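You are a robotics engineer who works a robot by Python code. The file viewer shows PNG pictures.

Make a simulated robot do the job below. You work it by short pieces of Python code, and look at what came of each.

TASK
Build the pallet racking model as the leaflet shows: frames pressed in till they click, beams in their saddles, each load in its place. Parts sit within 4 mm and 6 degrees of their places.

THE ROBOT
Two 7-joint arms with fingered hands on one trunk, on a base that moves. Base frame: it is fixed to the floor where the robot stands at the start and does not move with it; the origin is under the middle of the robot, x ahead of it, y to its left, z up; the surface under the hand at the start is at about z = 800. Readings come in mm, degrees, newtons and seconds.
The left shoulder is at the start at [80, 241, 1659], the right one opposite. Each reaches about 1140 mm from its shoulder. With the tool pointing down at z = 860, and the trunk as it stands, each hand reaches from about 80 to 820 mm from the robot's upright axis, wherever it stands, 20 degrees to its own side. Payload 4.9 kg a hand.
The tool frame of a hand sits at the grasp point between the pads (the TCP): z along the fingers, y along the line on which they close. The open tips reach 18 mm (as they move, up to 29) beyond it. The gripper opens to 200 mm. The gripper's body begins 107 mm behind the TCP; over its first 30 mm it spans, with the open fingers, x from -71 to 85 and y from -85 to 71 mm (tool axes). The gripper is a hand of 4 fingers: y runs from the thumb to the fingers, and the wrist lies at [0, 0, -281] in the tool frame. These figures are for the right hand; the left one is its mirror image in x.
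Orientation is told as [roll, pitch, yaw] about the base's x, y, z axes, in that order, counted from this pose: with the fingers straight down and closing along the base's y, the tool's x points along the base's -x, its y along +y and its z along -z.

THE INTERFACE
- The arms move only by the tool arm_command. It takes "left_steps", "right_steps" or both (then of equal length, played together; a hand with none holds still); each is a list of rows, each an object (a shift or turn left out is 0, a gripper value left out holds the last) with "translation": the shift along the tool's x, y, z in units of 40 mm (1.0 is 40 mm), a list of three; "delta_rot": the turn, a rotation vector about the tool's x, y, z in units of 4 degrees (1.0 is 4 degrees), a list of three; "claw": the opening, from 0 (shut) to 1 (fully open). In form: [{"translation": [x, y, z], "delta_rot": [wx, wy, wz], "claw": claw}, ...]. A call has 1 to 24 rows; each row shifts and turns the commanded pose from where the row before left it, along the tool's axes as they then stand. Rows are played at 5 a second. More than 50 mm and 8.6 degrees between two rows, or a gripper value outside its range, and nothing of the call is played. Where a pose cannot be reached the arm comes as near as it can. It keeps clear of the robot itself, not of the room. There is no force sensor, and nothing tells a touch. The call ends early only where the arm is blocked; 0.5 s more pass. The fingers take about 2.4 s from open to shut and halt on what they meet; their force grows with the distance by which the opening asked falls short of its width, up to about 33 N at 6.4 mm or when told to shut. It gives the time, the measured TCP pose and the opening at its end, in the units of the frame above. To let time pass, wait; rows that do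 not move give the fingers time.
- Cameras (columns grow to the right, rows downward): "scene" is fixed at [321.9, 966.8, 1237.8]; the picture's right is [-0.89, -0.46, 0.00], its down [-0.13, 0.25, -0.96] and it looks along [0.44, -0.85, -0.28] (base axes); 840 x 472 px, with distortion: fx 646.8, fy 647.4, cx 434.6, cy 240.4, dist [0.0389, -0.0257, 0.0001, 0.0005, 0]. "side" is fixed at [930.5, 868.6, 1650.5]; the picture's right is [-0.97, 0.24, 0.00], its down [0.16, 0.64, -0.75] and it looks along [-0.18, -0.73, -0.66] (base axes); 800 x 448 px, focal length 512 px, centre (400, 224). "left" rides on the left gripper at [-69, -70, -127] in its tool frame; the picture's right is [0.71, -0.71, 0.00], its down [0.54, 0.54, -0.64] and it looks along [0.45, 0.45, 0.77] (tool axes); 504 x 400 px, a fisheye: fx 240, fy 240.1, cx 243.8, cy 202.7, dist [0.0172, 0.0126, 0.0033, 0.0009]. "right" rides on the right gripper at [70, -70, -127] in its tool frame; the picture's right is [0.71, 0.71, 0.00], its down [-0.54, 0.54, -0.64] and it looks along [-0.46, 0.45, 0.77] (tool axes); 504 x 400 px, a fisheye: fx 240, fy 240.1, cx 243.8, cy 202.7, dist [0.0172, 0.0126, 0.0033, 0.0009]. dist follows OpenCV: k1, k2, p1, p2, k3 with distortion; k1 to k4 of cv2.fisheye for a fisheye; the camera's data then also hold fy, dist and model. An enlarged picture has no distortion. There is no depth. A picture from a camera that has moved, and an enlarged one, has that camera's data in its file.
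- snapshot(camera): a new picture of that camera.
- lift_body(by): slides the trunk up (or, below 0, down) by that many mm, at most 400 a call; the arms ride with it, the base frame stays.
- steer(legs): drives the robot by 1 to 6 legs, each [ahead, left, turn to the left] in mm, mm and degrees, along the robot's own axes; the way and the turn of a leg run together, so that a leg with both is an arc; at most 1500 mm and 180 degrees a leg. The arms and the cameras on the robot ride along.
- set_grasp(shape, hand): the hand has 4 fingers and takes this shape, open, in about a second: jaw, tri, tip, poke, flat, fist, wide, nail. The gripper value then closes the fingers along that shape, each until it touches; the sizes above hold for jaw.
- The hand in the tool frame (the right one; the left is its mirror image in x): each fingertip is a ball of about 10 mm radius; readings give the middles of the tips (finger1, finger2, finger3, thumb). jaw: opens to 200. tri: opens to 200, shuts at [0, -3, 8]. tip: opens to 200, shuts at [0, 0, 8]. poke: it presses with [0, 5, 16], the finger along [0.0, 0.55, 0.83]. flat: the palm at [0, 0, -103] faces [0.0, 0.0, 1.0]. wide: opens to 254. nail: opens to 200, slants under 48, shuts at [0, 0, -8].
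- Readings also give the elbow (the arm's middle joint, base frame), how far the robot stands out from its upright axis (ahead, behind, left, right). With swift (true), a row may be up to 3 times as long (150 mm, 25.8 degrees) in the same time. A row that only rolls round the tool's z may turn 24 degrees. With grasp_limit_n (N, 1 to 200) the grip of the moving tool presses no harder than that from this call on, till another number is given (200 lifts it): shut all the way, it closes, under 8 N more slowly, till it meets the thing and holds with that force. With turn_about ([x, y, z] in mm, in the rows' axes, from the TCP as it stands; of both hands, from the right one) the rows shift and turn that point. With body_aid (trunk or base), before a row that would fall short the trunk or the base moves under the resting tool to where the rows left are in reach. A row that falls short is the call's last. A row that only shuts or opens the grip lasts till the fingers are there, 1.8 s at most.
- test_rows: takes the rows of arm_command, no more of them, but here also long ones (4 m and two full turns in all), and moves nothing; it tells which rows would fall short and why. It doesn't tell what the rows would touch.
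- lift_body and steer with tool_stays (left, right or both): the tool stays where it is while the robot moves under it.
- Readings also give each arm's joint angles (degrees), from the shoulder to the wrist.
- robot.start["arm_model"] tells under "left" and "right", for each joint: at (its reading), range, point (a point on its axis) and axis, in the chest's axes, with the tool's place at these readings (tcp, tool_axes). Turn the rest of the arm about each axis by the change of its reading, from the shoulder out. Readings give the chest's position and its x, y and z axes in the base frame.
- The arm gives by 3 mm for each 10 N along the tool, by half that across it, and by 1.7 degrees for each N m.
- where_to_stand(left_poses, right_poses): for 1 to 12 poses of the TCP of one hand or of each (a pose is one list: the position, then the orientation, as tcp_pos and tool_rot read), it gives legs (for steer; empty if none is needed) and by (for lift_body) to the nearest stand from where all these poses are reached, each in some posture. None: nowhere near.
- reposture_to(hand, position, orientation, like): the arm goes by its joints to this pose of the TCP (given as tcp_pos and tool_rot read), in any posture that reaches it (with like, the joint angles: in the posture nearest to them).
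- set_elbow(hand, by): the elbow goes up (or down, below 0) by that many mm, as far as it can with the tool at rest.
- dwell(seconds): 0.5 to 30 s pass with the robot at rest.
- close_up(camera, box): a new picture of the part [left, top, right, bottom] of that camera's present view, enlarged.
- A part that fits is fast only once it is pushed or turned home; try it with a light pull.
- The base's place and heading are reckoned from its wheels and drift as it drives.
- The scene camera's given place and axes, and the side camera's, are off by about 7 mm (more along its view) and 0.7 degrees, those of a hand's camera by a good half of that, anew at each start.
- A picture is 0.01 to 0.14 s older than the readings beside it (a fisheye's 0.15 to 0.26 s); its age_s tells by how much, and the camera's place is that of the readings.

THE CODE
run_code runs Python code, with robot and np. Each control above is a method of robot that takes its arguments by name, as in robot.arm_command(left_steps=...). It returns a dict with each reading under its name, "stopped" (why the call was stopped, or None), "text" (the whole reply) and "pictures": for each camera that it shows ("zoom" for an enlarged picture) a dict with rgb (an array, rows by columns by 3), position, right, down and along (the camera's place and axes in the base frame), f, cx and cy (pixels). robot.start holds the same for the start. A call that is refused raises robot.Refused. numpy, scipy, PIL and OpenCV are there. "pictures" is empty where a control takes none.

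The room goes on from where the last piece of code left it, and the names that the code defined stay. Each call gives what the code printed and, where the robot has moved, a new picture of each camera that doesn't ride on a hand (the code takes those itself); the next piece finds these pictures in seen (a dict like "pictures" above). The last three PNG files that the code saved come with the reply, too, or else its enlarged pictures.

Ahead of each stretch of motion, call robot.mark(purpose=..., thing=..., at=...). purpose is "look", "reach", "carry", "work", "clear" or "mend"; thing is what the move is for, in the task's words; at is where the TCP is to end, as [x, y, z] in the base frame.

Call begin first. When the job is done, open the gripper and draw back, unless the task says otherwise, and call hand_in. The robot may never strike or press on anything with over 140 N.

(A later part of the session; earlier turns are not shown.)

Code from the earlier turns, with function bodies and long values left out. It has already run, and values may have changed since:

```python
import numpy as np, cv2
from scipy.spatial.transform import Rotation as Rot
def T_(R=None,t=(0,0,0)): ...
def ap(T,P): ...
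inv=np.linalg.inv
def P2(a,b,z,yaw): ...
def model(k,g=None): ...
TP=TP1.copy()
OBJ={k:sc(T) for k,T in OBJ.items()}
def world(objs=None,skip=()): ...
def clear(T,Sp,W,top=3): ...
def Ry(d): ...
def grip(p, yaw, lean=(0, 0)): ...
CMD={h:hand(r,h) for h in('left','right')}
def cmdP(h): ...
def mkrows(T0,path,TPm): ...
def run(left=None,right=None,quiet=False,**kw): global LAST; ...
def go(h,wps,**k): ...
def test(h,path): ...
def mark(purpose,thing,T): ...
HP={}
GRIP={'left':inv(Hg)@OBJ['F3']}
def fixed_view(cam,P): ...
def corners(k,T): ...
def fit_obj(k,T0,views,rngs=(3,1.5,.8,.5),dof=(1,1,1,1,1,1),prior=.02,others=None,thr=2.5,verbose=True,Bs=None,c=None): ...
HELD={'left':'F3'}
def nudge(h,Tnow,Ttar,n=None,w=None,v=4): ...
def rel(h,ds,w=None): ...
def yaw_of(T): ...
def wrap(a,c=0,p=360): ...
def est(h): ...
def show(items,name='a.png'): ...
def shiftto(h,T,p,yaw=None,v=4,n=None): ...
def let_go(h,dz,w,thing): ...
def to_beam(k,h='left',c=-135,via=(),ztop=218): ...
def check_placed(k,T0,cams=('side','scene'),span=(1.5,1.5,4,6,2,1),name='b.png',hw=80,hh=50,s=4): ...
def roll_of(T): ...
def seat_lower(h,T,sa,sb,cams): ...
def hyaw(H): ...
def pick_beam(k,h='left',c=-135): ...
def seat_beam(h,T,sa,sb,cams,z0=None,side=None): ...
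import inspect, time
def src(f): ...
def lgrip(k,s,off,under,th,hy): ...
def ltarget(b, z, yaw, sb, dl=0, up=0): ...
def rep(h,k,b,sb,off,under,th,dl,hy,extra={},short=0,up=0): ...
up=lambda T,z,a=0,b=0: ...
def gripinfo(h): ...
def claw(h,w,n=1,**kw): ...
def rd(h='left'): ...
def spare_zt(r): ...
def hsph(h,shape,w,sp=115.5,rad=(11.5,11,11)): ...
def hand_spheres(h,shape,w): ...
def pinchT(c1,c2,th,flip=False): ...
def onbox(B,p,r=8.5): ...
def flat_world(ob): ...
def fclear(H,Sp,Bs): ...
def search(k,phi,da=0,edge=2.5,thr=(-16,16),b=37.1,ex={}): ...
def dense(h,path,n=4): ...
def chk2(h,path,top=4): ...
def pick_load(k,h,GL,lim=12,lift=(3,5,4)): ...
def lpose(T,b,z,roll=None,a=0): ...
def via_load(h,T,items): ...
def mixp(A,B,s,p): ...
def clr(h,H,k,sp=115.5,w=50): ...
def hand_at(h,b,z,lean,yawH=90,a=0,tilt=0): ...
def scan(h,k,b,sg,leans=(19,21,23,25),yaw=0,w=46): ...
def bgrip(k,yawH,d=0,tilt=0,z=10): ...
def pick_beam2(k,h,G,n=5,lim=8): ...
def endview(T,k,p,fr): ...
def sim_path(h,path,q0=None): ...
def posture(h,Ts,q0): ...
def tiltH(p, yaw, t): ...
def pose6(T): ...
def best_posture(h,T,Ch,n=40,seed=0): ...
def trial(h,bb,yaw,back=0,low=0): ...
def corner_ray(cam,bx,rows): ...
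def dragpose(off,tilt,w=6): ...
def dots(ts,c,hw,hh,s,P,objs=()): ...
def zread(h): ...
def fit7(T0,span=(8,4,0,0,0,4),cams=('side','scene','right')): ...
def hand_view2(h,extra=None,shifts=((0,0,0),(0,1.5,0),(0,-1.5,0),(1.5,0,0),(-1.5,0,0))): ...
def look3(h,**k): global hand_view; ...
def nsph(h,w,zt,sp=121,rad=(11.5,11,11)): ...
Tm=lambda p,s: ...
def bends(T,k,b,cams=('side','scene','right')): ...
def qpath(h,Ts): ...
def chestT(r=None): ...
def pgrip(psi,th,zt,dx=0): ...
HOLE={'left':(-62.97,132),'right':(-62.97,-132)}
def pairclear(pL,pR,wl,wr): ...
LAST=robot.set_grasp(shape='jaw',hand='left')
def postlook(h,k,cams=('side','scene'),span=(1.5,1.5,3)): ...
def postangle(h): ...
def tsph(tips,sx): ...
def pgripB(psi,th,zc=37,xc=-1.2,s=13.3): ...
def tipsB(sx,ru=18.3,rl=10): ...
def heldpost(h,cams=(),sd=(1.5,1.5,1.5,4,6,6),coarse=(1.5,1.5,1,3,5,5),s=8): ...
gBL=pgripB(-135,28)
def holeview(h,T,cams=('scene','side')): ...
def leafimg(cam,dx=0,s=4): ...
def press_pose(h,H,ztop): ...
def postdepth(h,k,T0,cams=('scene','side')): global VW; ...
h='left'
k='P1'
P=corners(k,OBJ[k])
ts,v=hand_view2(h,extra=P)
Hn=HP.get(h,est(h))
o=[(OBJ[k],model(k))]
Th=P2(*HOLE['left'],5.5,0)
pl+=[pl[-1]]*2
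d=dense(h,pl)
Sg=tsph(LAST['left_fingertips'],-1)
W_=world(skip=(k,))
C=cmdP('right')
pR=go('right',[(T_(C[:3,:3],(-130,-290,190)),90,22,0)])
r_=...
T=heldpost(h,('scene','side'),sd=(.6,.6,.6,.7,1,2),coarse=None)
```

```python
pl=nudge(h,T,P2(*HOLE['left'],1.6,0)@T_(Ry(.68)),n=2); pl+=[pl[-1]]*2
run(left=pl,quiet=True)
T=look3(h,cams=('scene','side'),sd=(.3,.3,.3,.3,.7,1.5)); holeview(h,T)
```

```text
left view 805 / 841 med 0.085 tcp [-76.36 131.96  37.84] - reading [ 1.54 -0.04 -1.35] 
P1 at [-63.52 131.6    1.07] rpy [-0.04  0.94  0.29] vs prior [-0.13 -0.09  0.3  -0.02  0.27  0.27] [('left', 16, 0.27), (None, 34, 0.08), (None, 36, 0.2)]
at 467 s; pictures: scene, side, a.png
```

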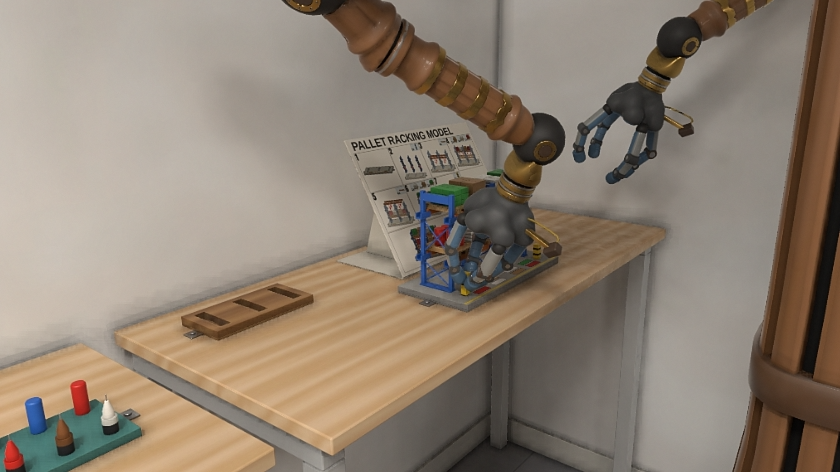

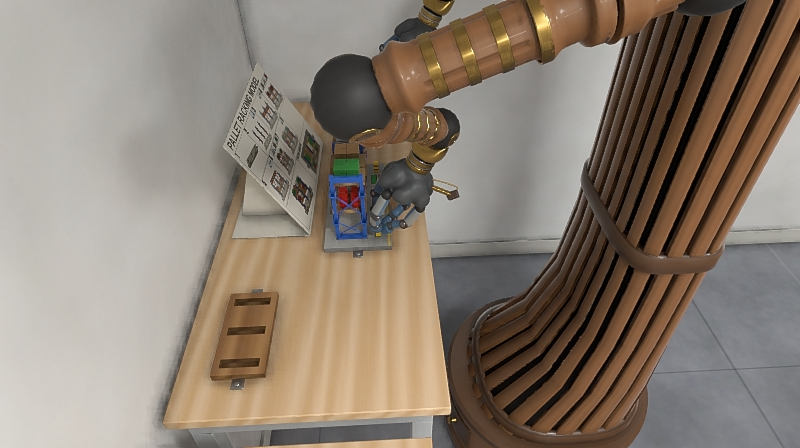

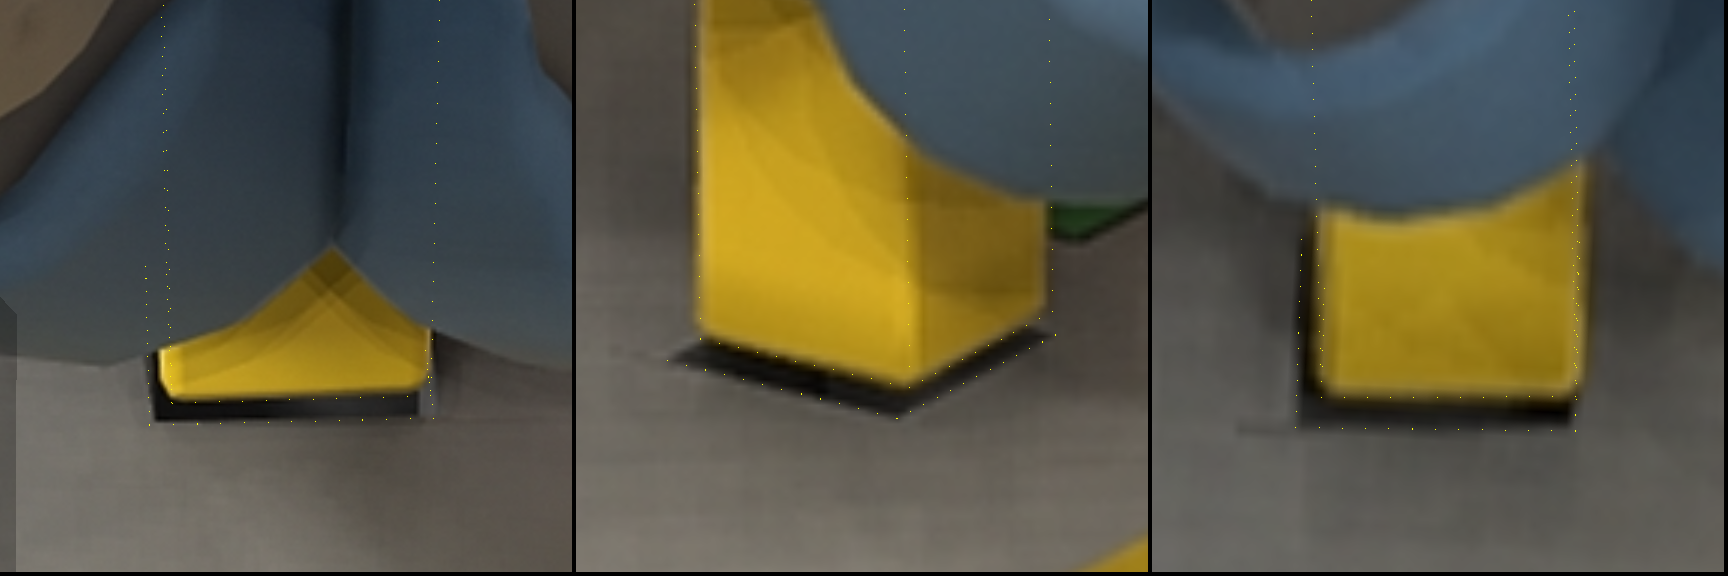

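```python
pl=rel(h,[(.6,.1,-.3),(0,0,-1.2),(0,0,-1.8),(0,0,-2.4),(0,0,-2.4),(0,0,-2),(0,0,0),(0,0,0)]); run(left=pl); rd(h); print(LAST['left_fingertips'])
T=look3(h,cams=('scene','side'),sd=(.5,.5,1.5,1,2,2)); show([(v[0],(*HOLE[h],15),30,30,10,[(T,model(k))]) for v in VW.values()])
```

```text
t 468.7 rows 8
left tcp [-76.56 132.83  28.02] rpy [  18.32   18.69 -134.81] err [ 0.45  0.21 -0.6 ] [-0.19 -0.03  0.1 ] w 4.1 q [7.0, 73.0, -134.0, 111.0, 30.0, -74.0, 83.0] elbow [-51. 443. 518.]
t 468.7 w 4.1 gap 5.4 z 7.4 spare -9.6 16.5
[[-9.6, 3.2, 9.2], [-0.5, 17.0, 6.9], [16.5, -0.6, 7.6], [-0.3, -8.4, 8.0]]
left view 706 / 732 med 0.078 tcp [-75.86 131.63  28.09] - reading [ 1.51 -0.84 -0.75] 
P1 at [-62.9  131.46  -8.69] rpy [0.11 0.79 0.25] vs prior [ 0.04  0.11  0.    0.15 -0.18 -0.06] [(None, 8, 0.03), (None, 6, 0.34)]
at 469 s; pictures: scene, side, a.png
```

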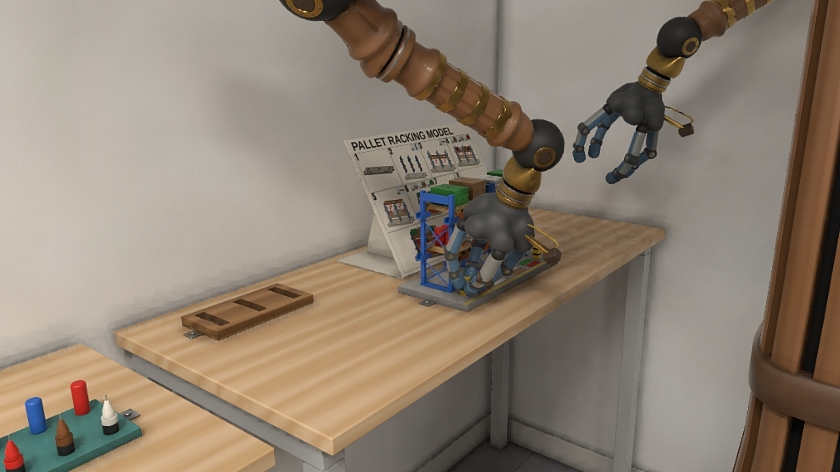

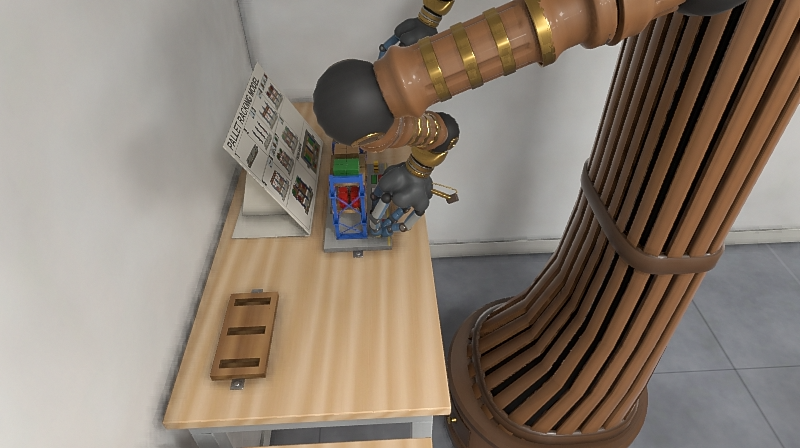

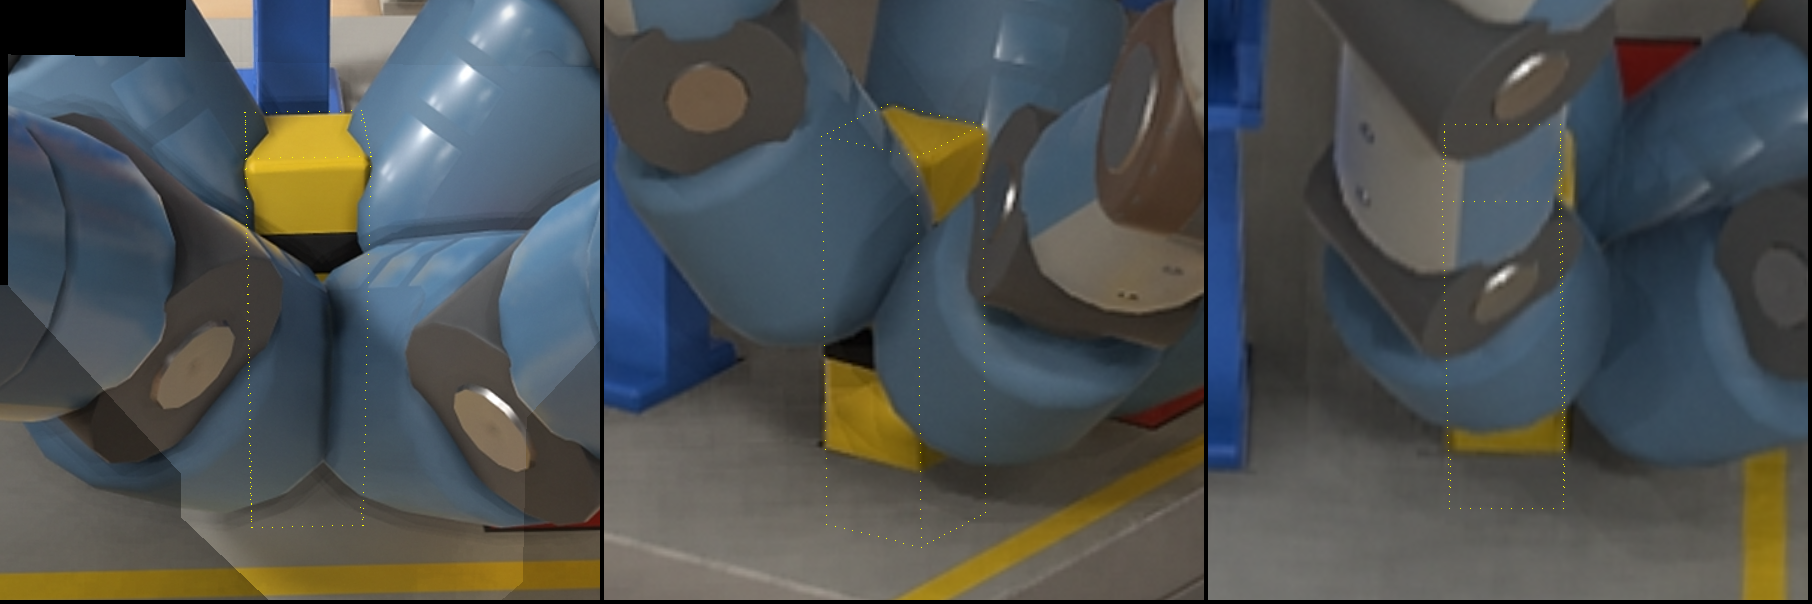

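```python
pl=rel(h,[(0,0,-1.5),(0,0,0)]); run(left=pl,quiet=True)
OBJ[k]=P2(*HOLE['left'],-9.7,0); C=up(cmdP(h),.5); Hend=T_(C[:3,:3],(-110,400,210)); mark('clear','post, left',Hend)
run(left=[(C,20),(C,27),(C,27)],quiet=True); HELD[h]=None; rd(h)
assert LAST['left_grip_width']>22
pl=go(h,[(up(C,24,-10),27,10,8),(up(C,60,-45,40),40,26,30),(Hend,90,36,0)]); chk2(h,pl,5); test(h,pl)
```

```text
t 470.8 w 26.8 gap 25.3 z 8.5 spare -23.8 23.7
left 14 rows [(1.5, 'P1', 0.5, 0.0), (5.7, 'plate', 2.5, 0.0), (6.5, 'R2', 1.0, 0.0), (8.4, 'B1', 1.0, 0.0), (10.4, 'F1', 0.5, 0.75)] other hand 300.2
left hand would fall short: row 13, 14 (row 13: joint 4 at its end (1 is at the shoulder); short by 9.0 mm and 0.0 degrees; the last pose is in reach with the trunk moved by 50.0 mm; with body_aid the robot looks for a place from which the rows are in reach)
left fingertips at the last pose, as now bent (base frame): [[770.0, 230.0, 1009.0], [799.0, 223.0, 1023.0], [807.0, 255.0, 1024.0], [778.0, 262.0, 1010.0]]
at 471 s; pictures: scene, side
```

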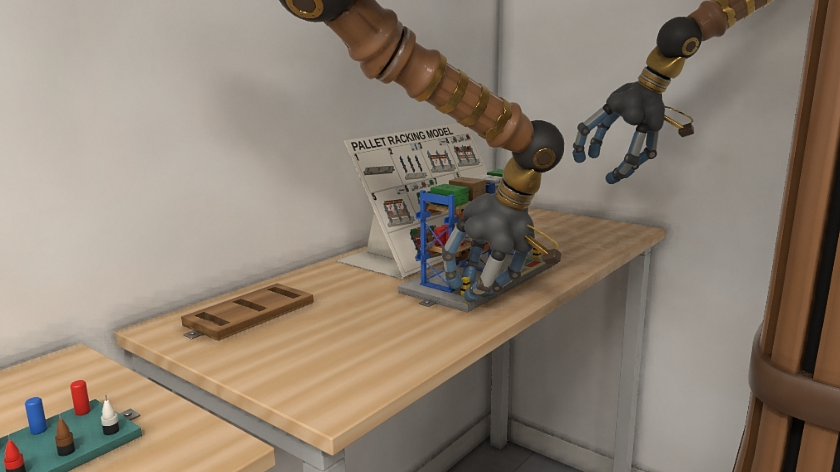

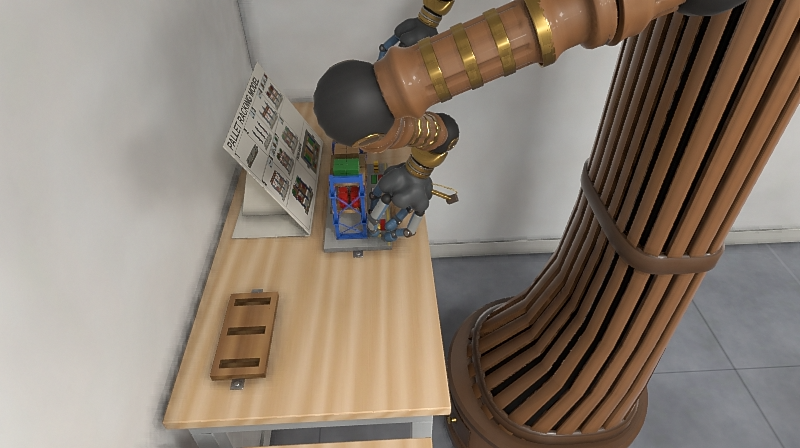

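```python
Hend=grip((-110,470,150),-145,(0,0)); mark('clear','post, left',Hend)
pl=go(h,[(up(C,24,-10),27,10,8),(up(C,60,-45,40),40,26,30),(Hend,90,38,0)]); chk2(h,pl,3)
r_=robot.test_rows(left_steps=mkrows(CMD[h],pl,TP))['text']; print(r_.split('\n')[0]); assert 'short' not in r_
run(left=pl); time.sleep(1)
P=np.array([[a,b_,z] for a in(-95,65) for b_ in(-170,0,170) for z in(0,100,200)],float)
show([(fixed_view('scene',P),(-10,0,92),170,125,5,[])],'a.png'); show([(fixed_view('side',P),(-10,0,92),110,190,3.6,[])],'b.png')
```

```text
left 15 rows [(1.5, 'P1', 0.5, 0.0), (5.7, 'plate', 2.5, 0.0), (6.5, 'R2', 1.0, 0.0)] other hand 300.2
every row is in reach
t 474.9 rows 15
left tcp [-111.31  469.99  159.09] rpy [   0.12   -0.   -145.01] err [-1.31 -0.01  1.09] [-0.12 -0.    0.01] w 89.3 q [58.0, 96.0, -133.0, 132.0, 63.0, -55.0, 25.0] elbow [-207.  788.  696.]
at 475 s; pictures: scene, side, a.png, b.png
```

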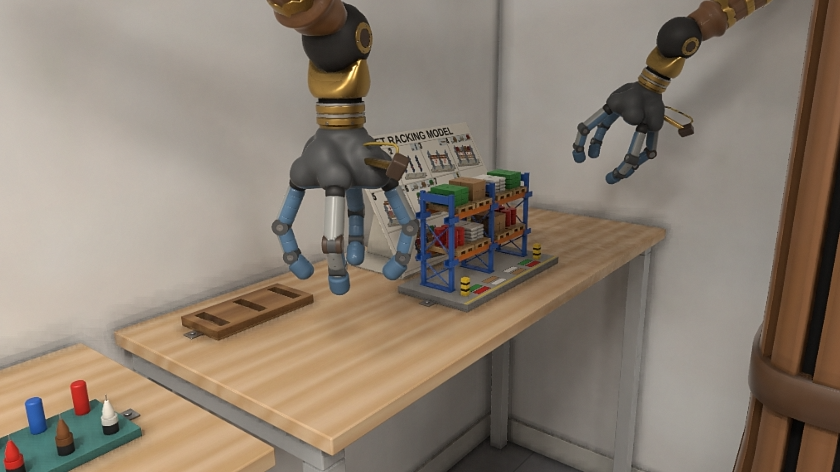

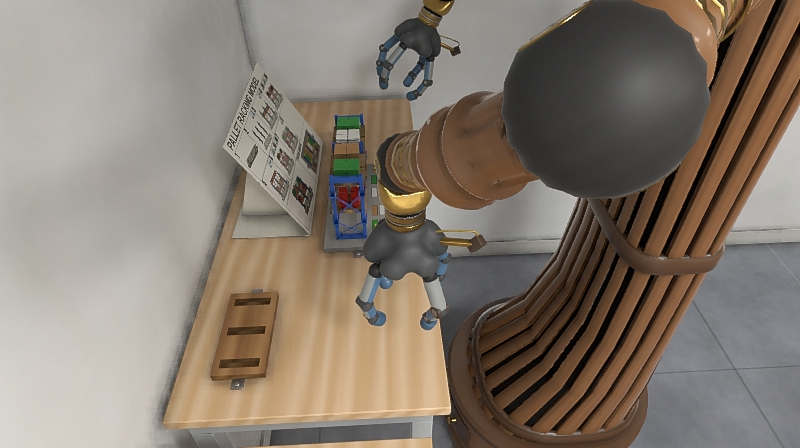

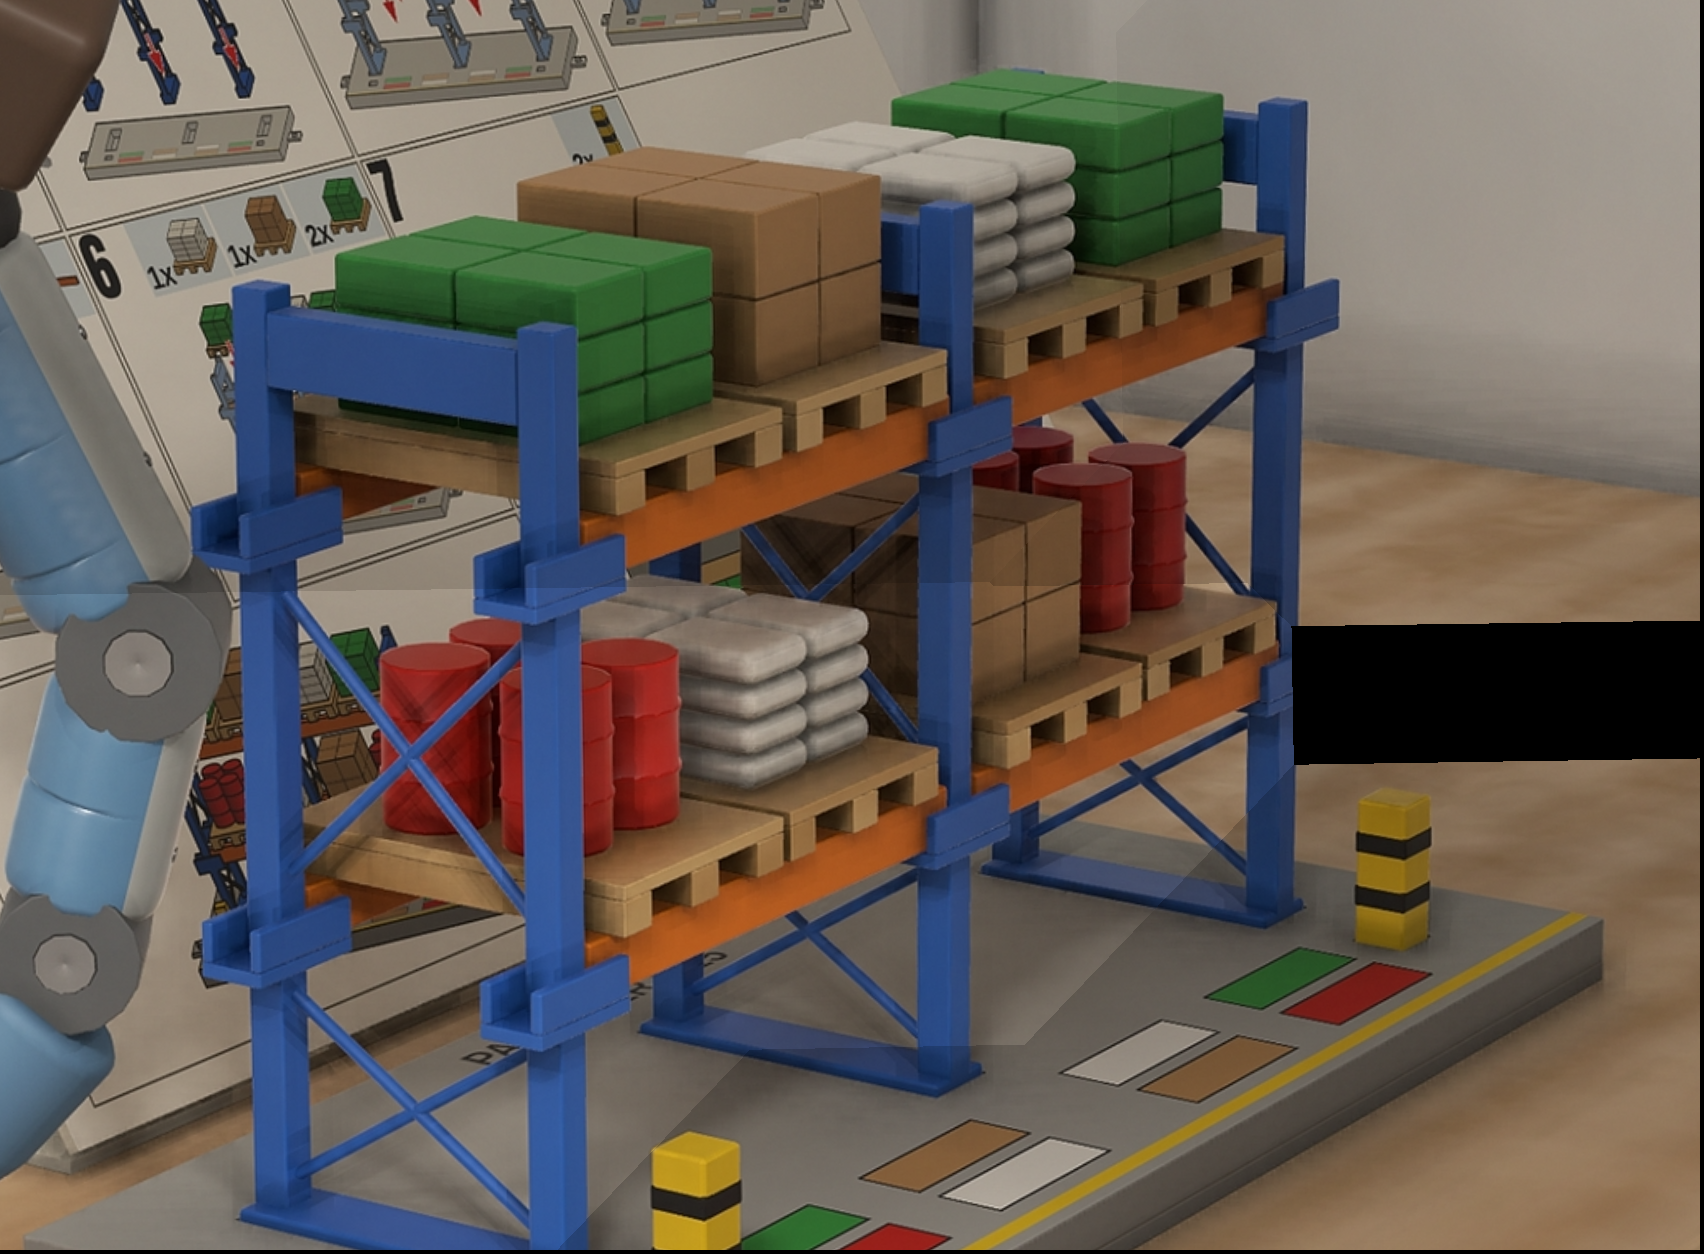

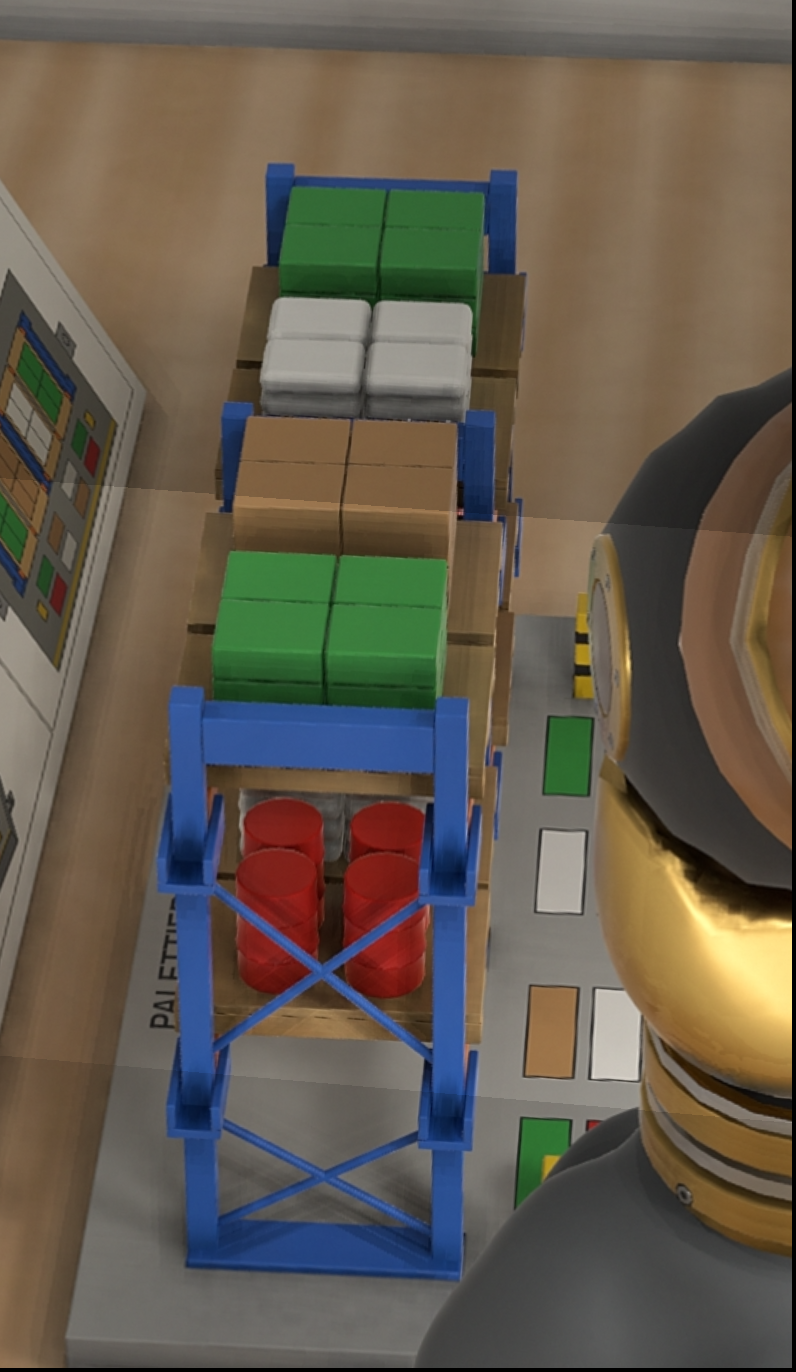

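```python
IDEAL={'R2':P2(0,95.05,64,0),'W1':P2(0,37.1,64,0),'N2':P2(0,-37.1,64,0),'R1':P2(0,-95.05,64,0),'G1':P2(0,95.05,144.1,0),'N1':P2(0,37.1,144.1,0),'W2':P2(0,-37.1,144.1,0),'G2':P2(0,-95.05,144.1,0),'P1':P2(*HOLE['left'],-9.7,0),'P2':P2(*HOLE['right'],-9.7,0)}
P=np.array([[a,b_,z] for a in np.linspace(-75,45,3) for b_ in np.linspace(-150,150,7) for z in np.linspace(0,190,5)],float)
VS={'scene':fixed_view('scene',P),'side':fixed_view('side',P)}; VS['right'],ok=hand_view2('right',extra=P); VS['left'],ok2=hand_view2('left',extra=P)
V=[(VS['scene'],None,1),(VS['side'],None,1),(VS['right'],'right',1 if ok else .1),(VS['left'],'left',1 if ok2 else .1)]
import io,contextlib
for k_,T0 in IDEAL.items():
    with contextlib.redirect_stdout(io.StringIO()): Tq=fit_obj(k_,OBJ[k_],V,rngs=(1.2,.8,.5),prior=.3)
    e=Rot.from_matrix(Tq[:3,:3]).as_euler('xyz',degrees=True); print(k_,'off',np.round(Tq[:3,3]-T0[:3,3],1),'tilt',np.round(e[:2],1),'yaw',round(wrap(e[2],0,180),1))
for k_ in OBJ:
    if k_[0] in 'BF': print(k_,np.round(OBJ[k_][:3,3],1),round(yaw_of(OBJ[k_]),1))
o=[(T0,model(k_)) for k_,T0 in IDEAL.items()]+[(OBJ[k_],model(k_)) for k_ in OBJ if k_[0] in 'BF']
show([(VS['scene'],(-15,0,85),135,130,6,o)],'a.png'); show([(VS['right'],(-15,0,85),190,150,4,[])],'b.png')
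```

```text
right view 956 / 1003 med 0.103 tcp [-129.81 -289.61  191.55] - reading [ 1.74  0.58 -0.74] 
left view 466 / 475 med 0.079 tcp [-109.43  468.58  157.47] - reading [ 1.33 -1.1  -1.07] 
R2 off [ 0.2 -0.5  0.1] tilt [0.2 0.2] yaw 0.3
W1 off [0.9 1.8 0.1] tilt [ 0.1 -0.2] yaw 0.2
N2 off [-0.5  0.1  0.4] tilt [ 0.1 -0.3] yaw 0.3
R1 off [ 1.3 -0.6  0. ] tilt [0.2 0.2] yaw -0.3
G1 off [ 0.2 -0.5  0.3] tilt [-0.6 -0.3] yaw -0.6
N1 off [ 0.6 -0.3  0.2] tilt [-0.2 -0.1] yaw 0.3
W2 off [0.3 1.  0.3] tilt [ 0.1 -0.3] yaw 0.4
G2 off [0.1 1.  0.4] tilt [-0.5 -0.4] yaw 0.2
P1 off [-0.3 -0.3 -0.1] tilt [ 0.2 -0.2] yaw -0.1
P2 off [-0.3  0.2  0.2] tilt [ 0.1 -0. ] yaw -0.1
B1 [-32.5  65.8  52.3] -90.0
B2 [ 32.5  65.9 132.5] -90.0
B3 [-32.5  65.8 132.2] -90.0
B4 [32.5 65.8 51.9] -90.0
B5 [-32.5 -66.3  52.3] -90.0
B6 [ 32.5 -66.   51.9] -90.0
B7 [-32.5 -65.6 132.2] -90.0
B8 [ 32.5 -66.3 132.5] -90.0
F3 [  -0.  -132.2    1.5] 0.4
F2 [ 0.  -0.1  1.6] 0.2
F1 [  0.1 131.7   1.5] -0.2
at 475 s; pictures: a.png, b.png
```

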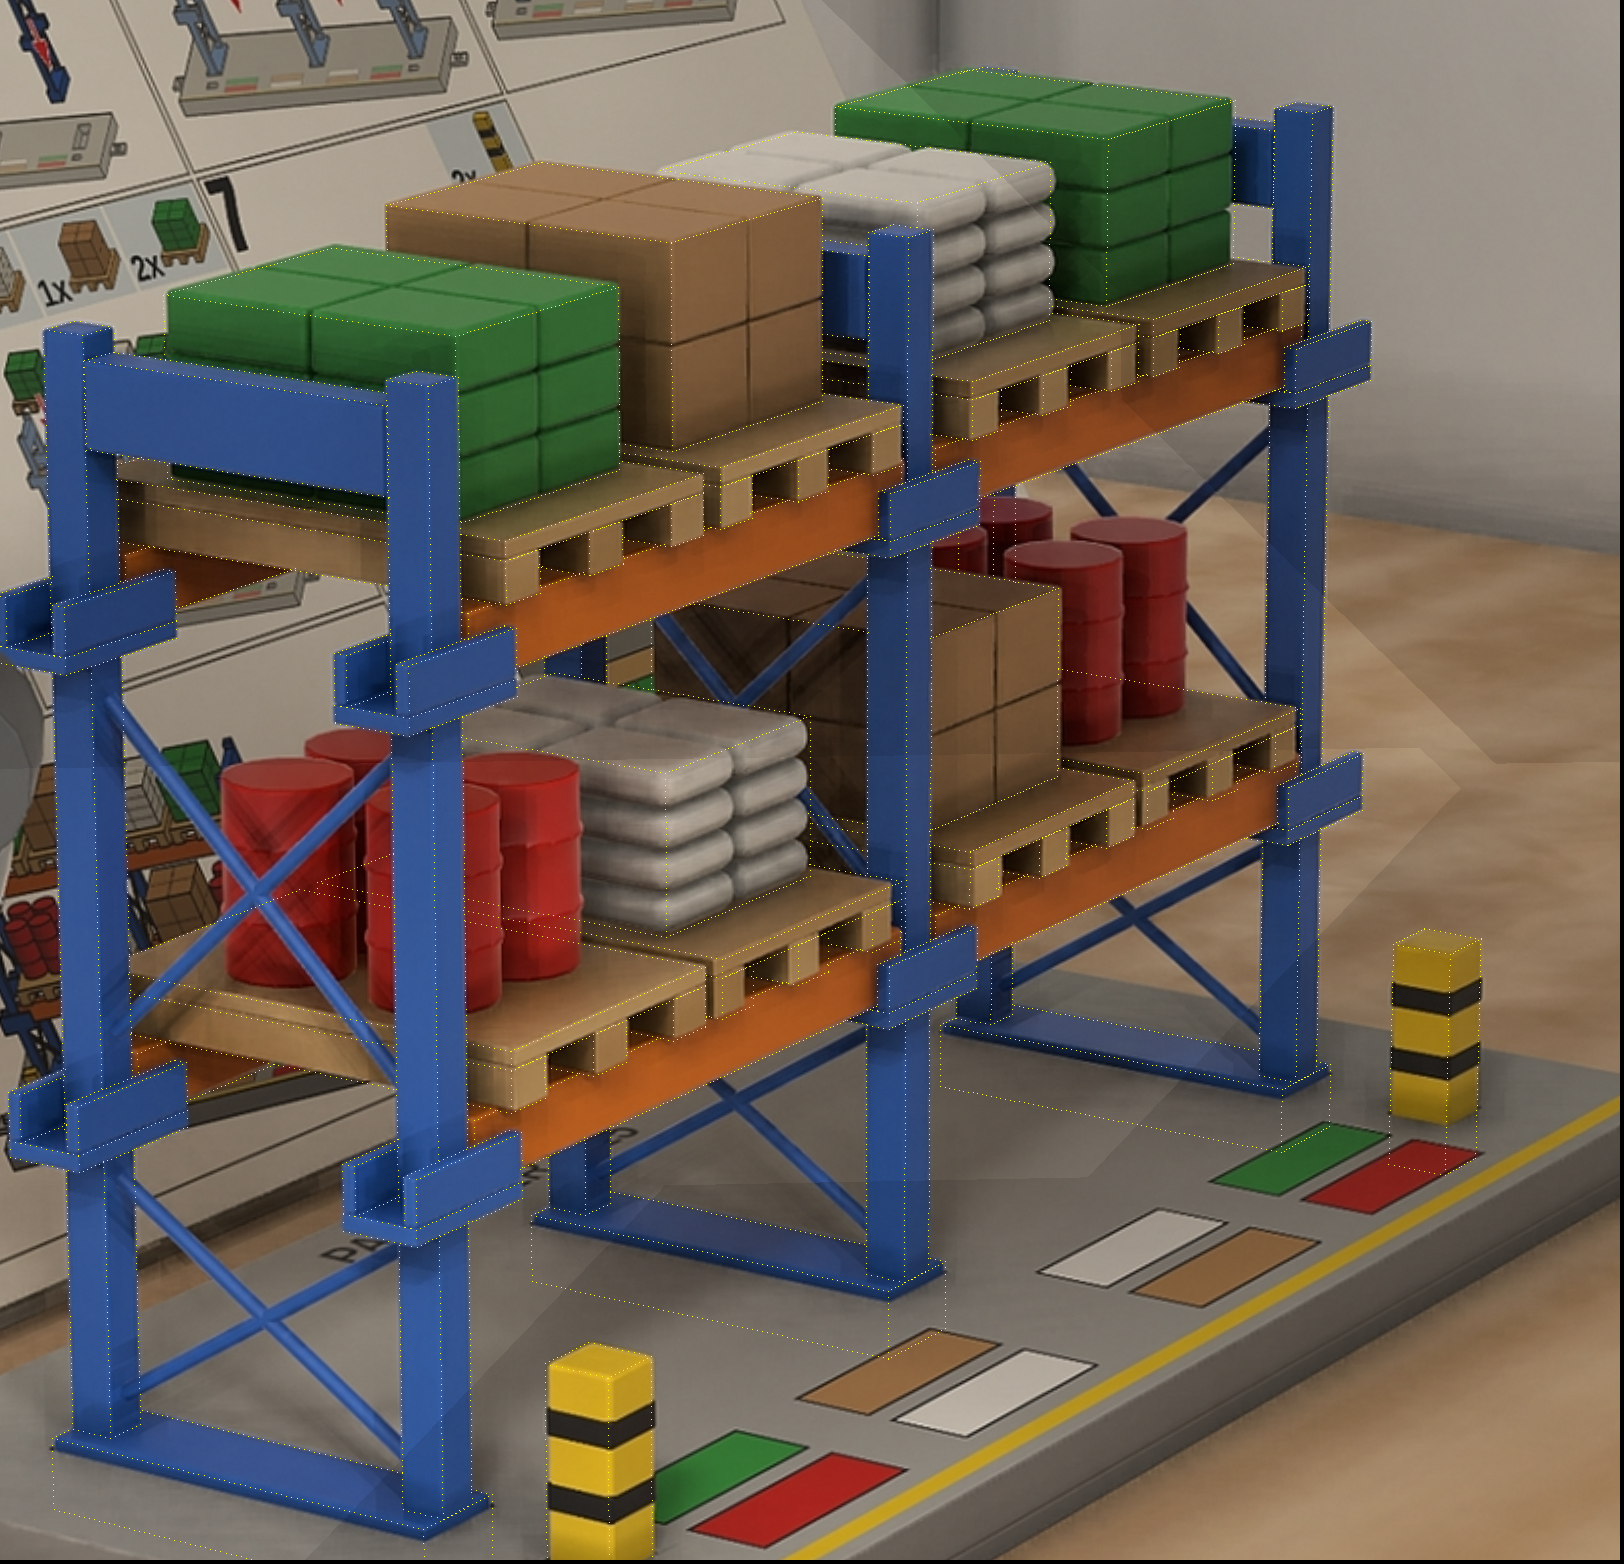

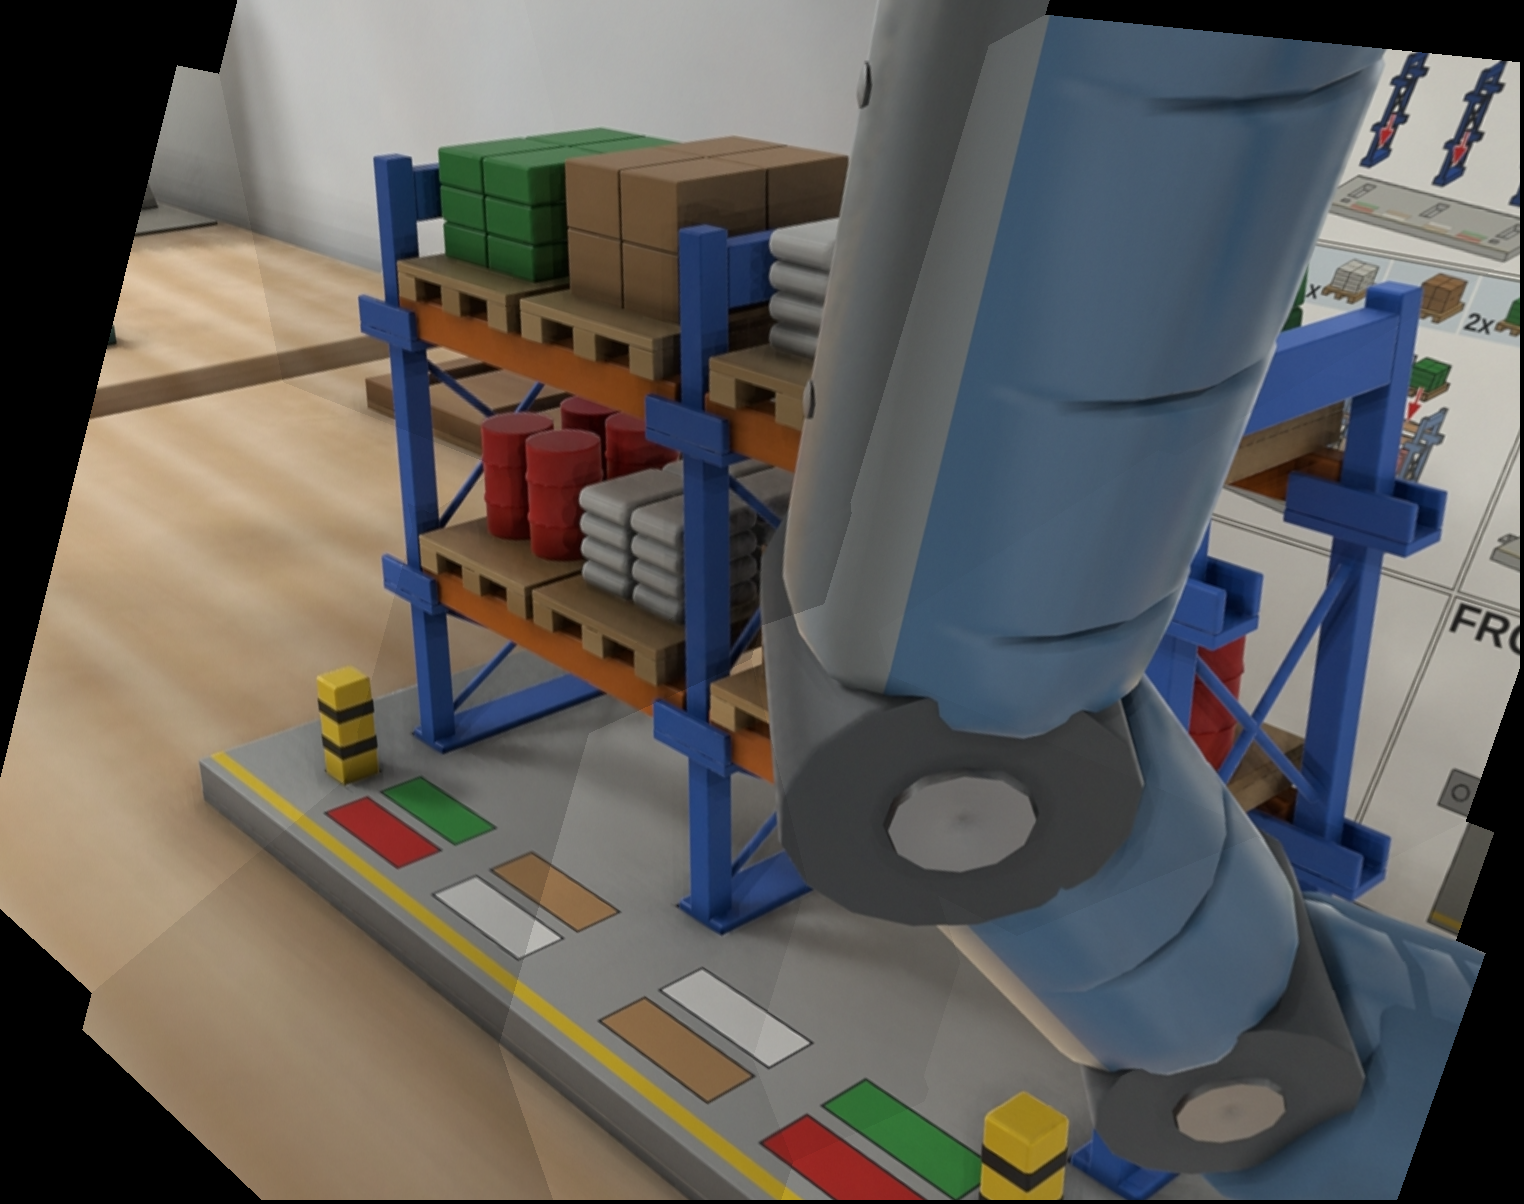

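Request:
hand_in()

```text
Handed in.
```

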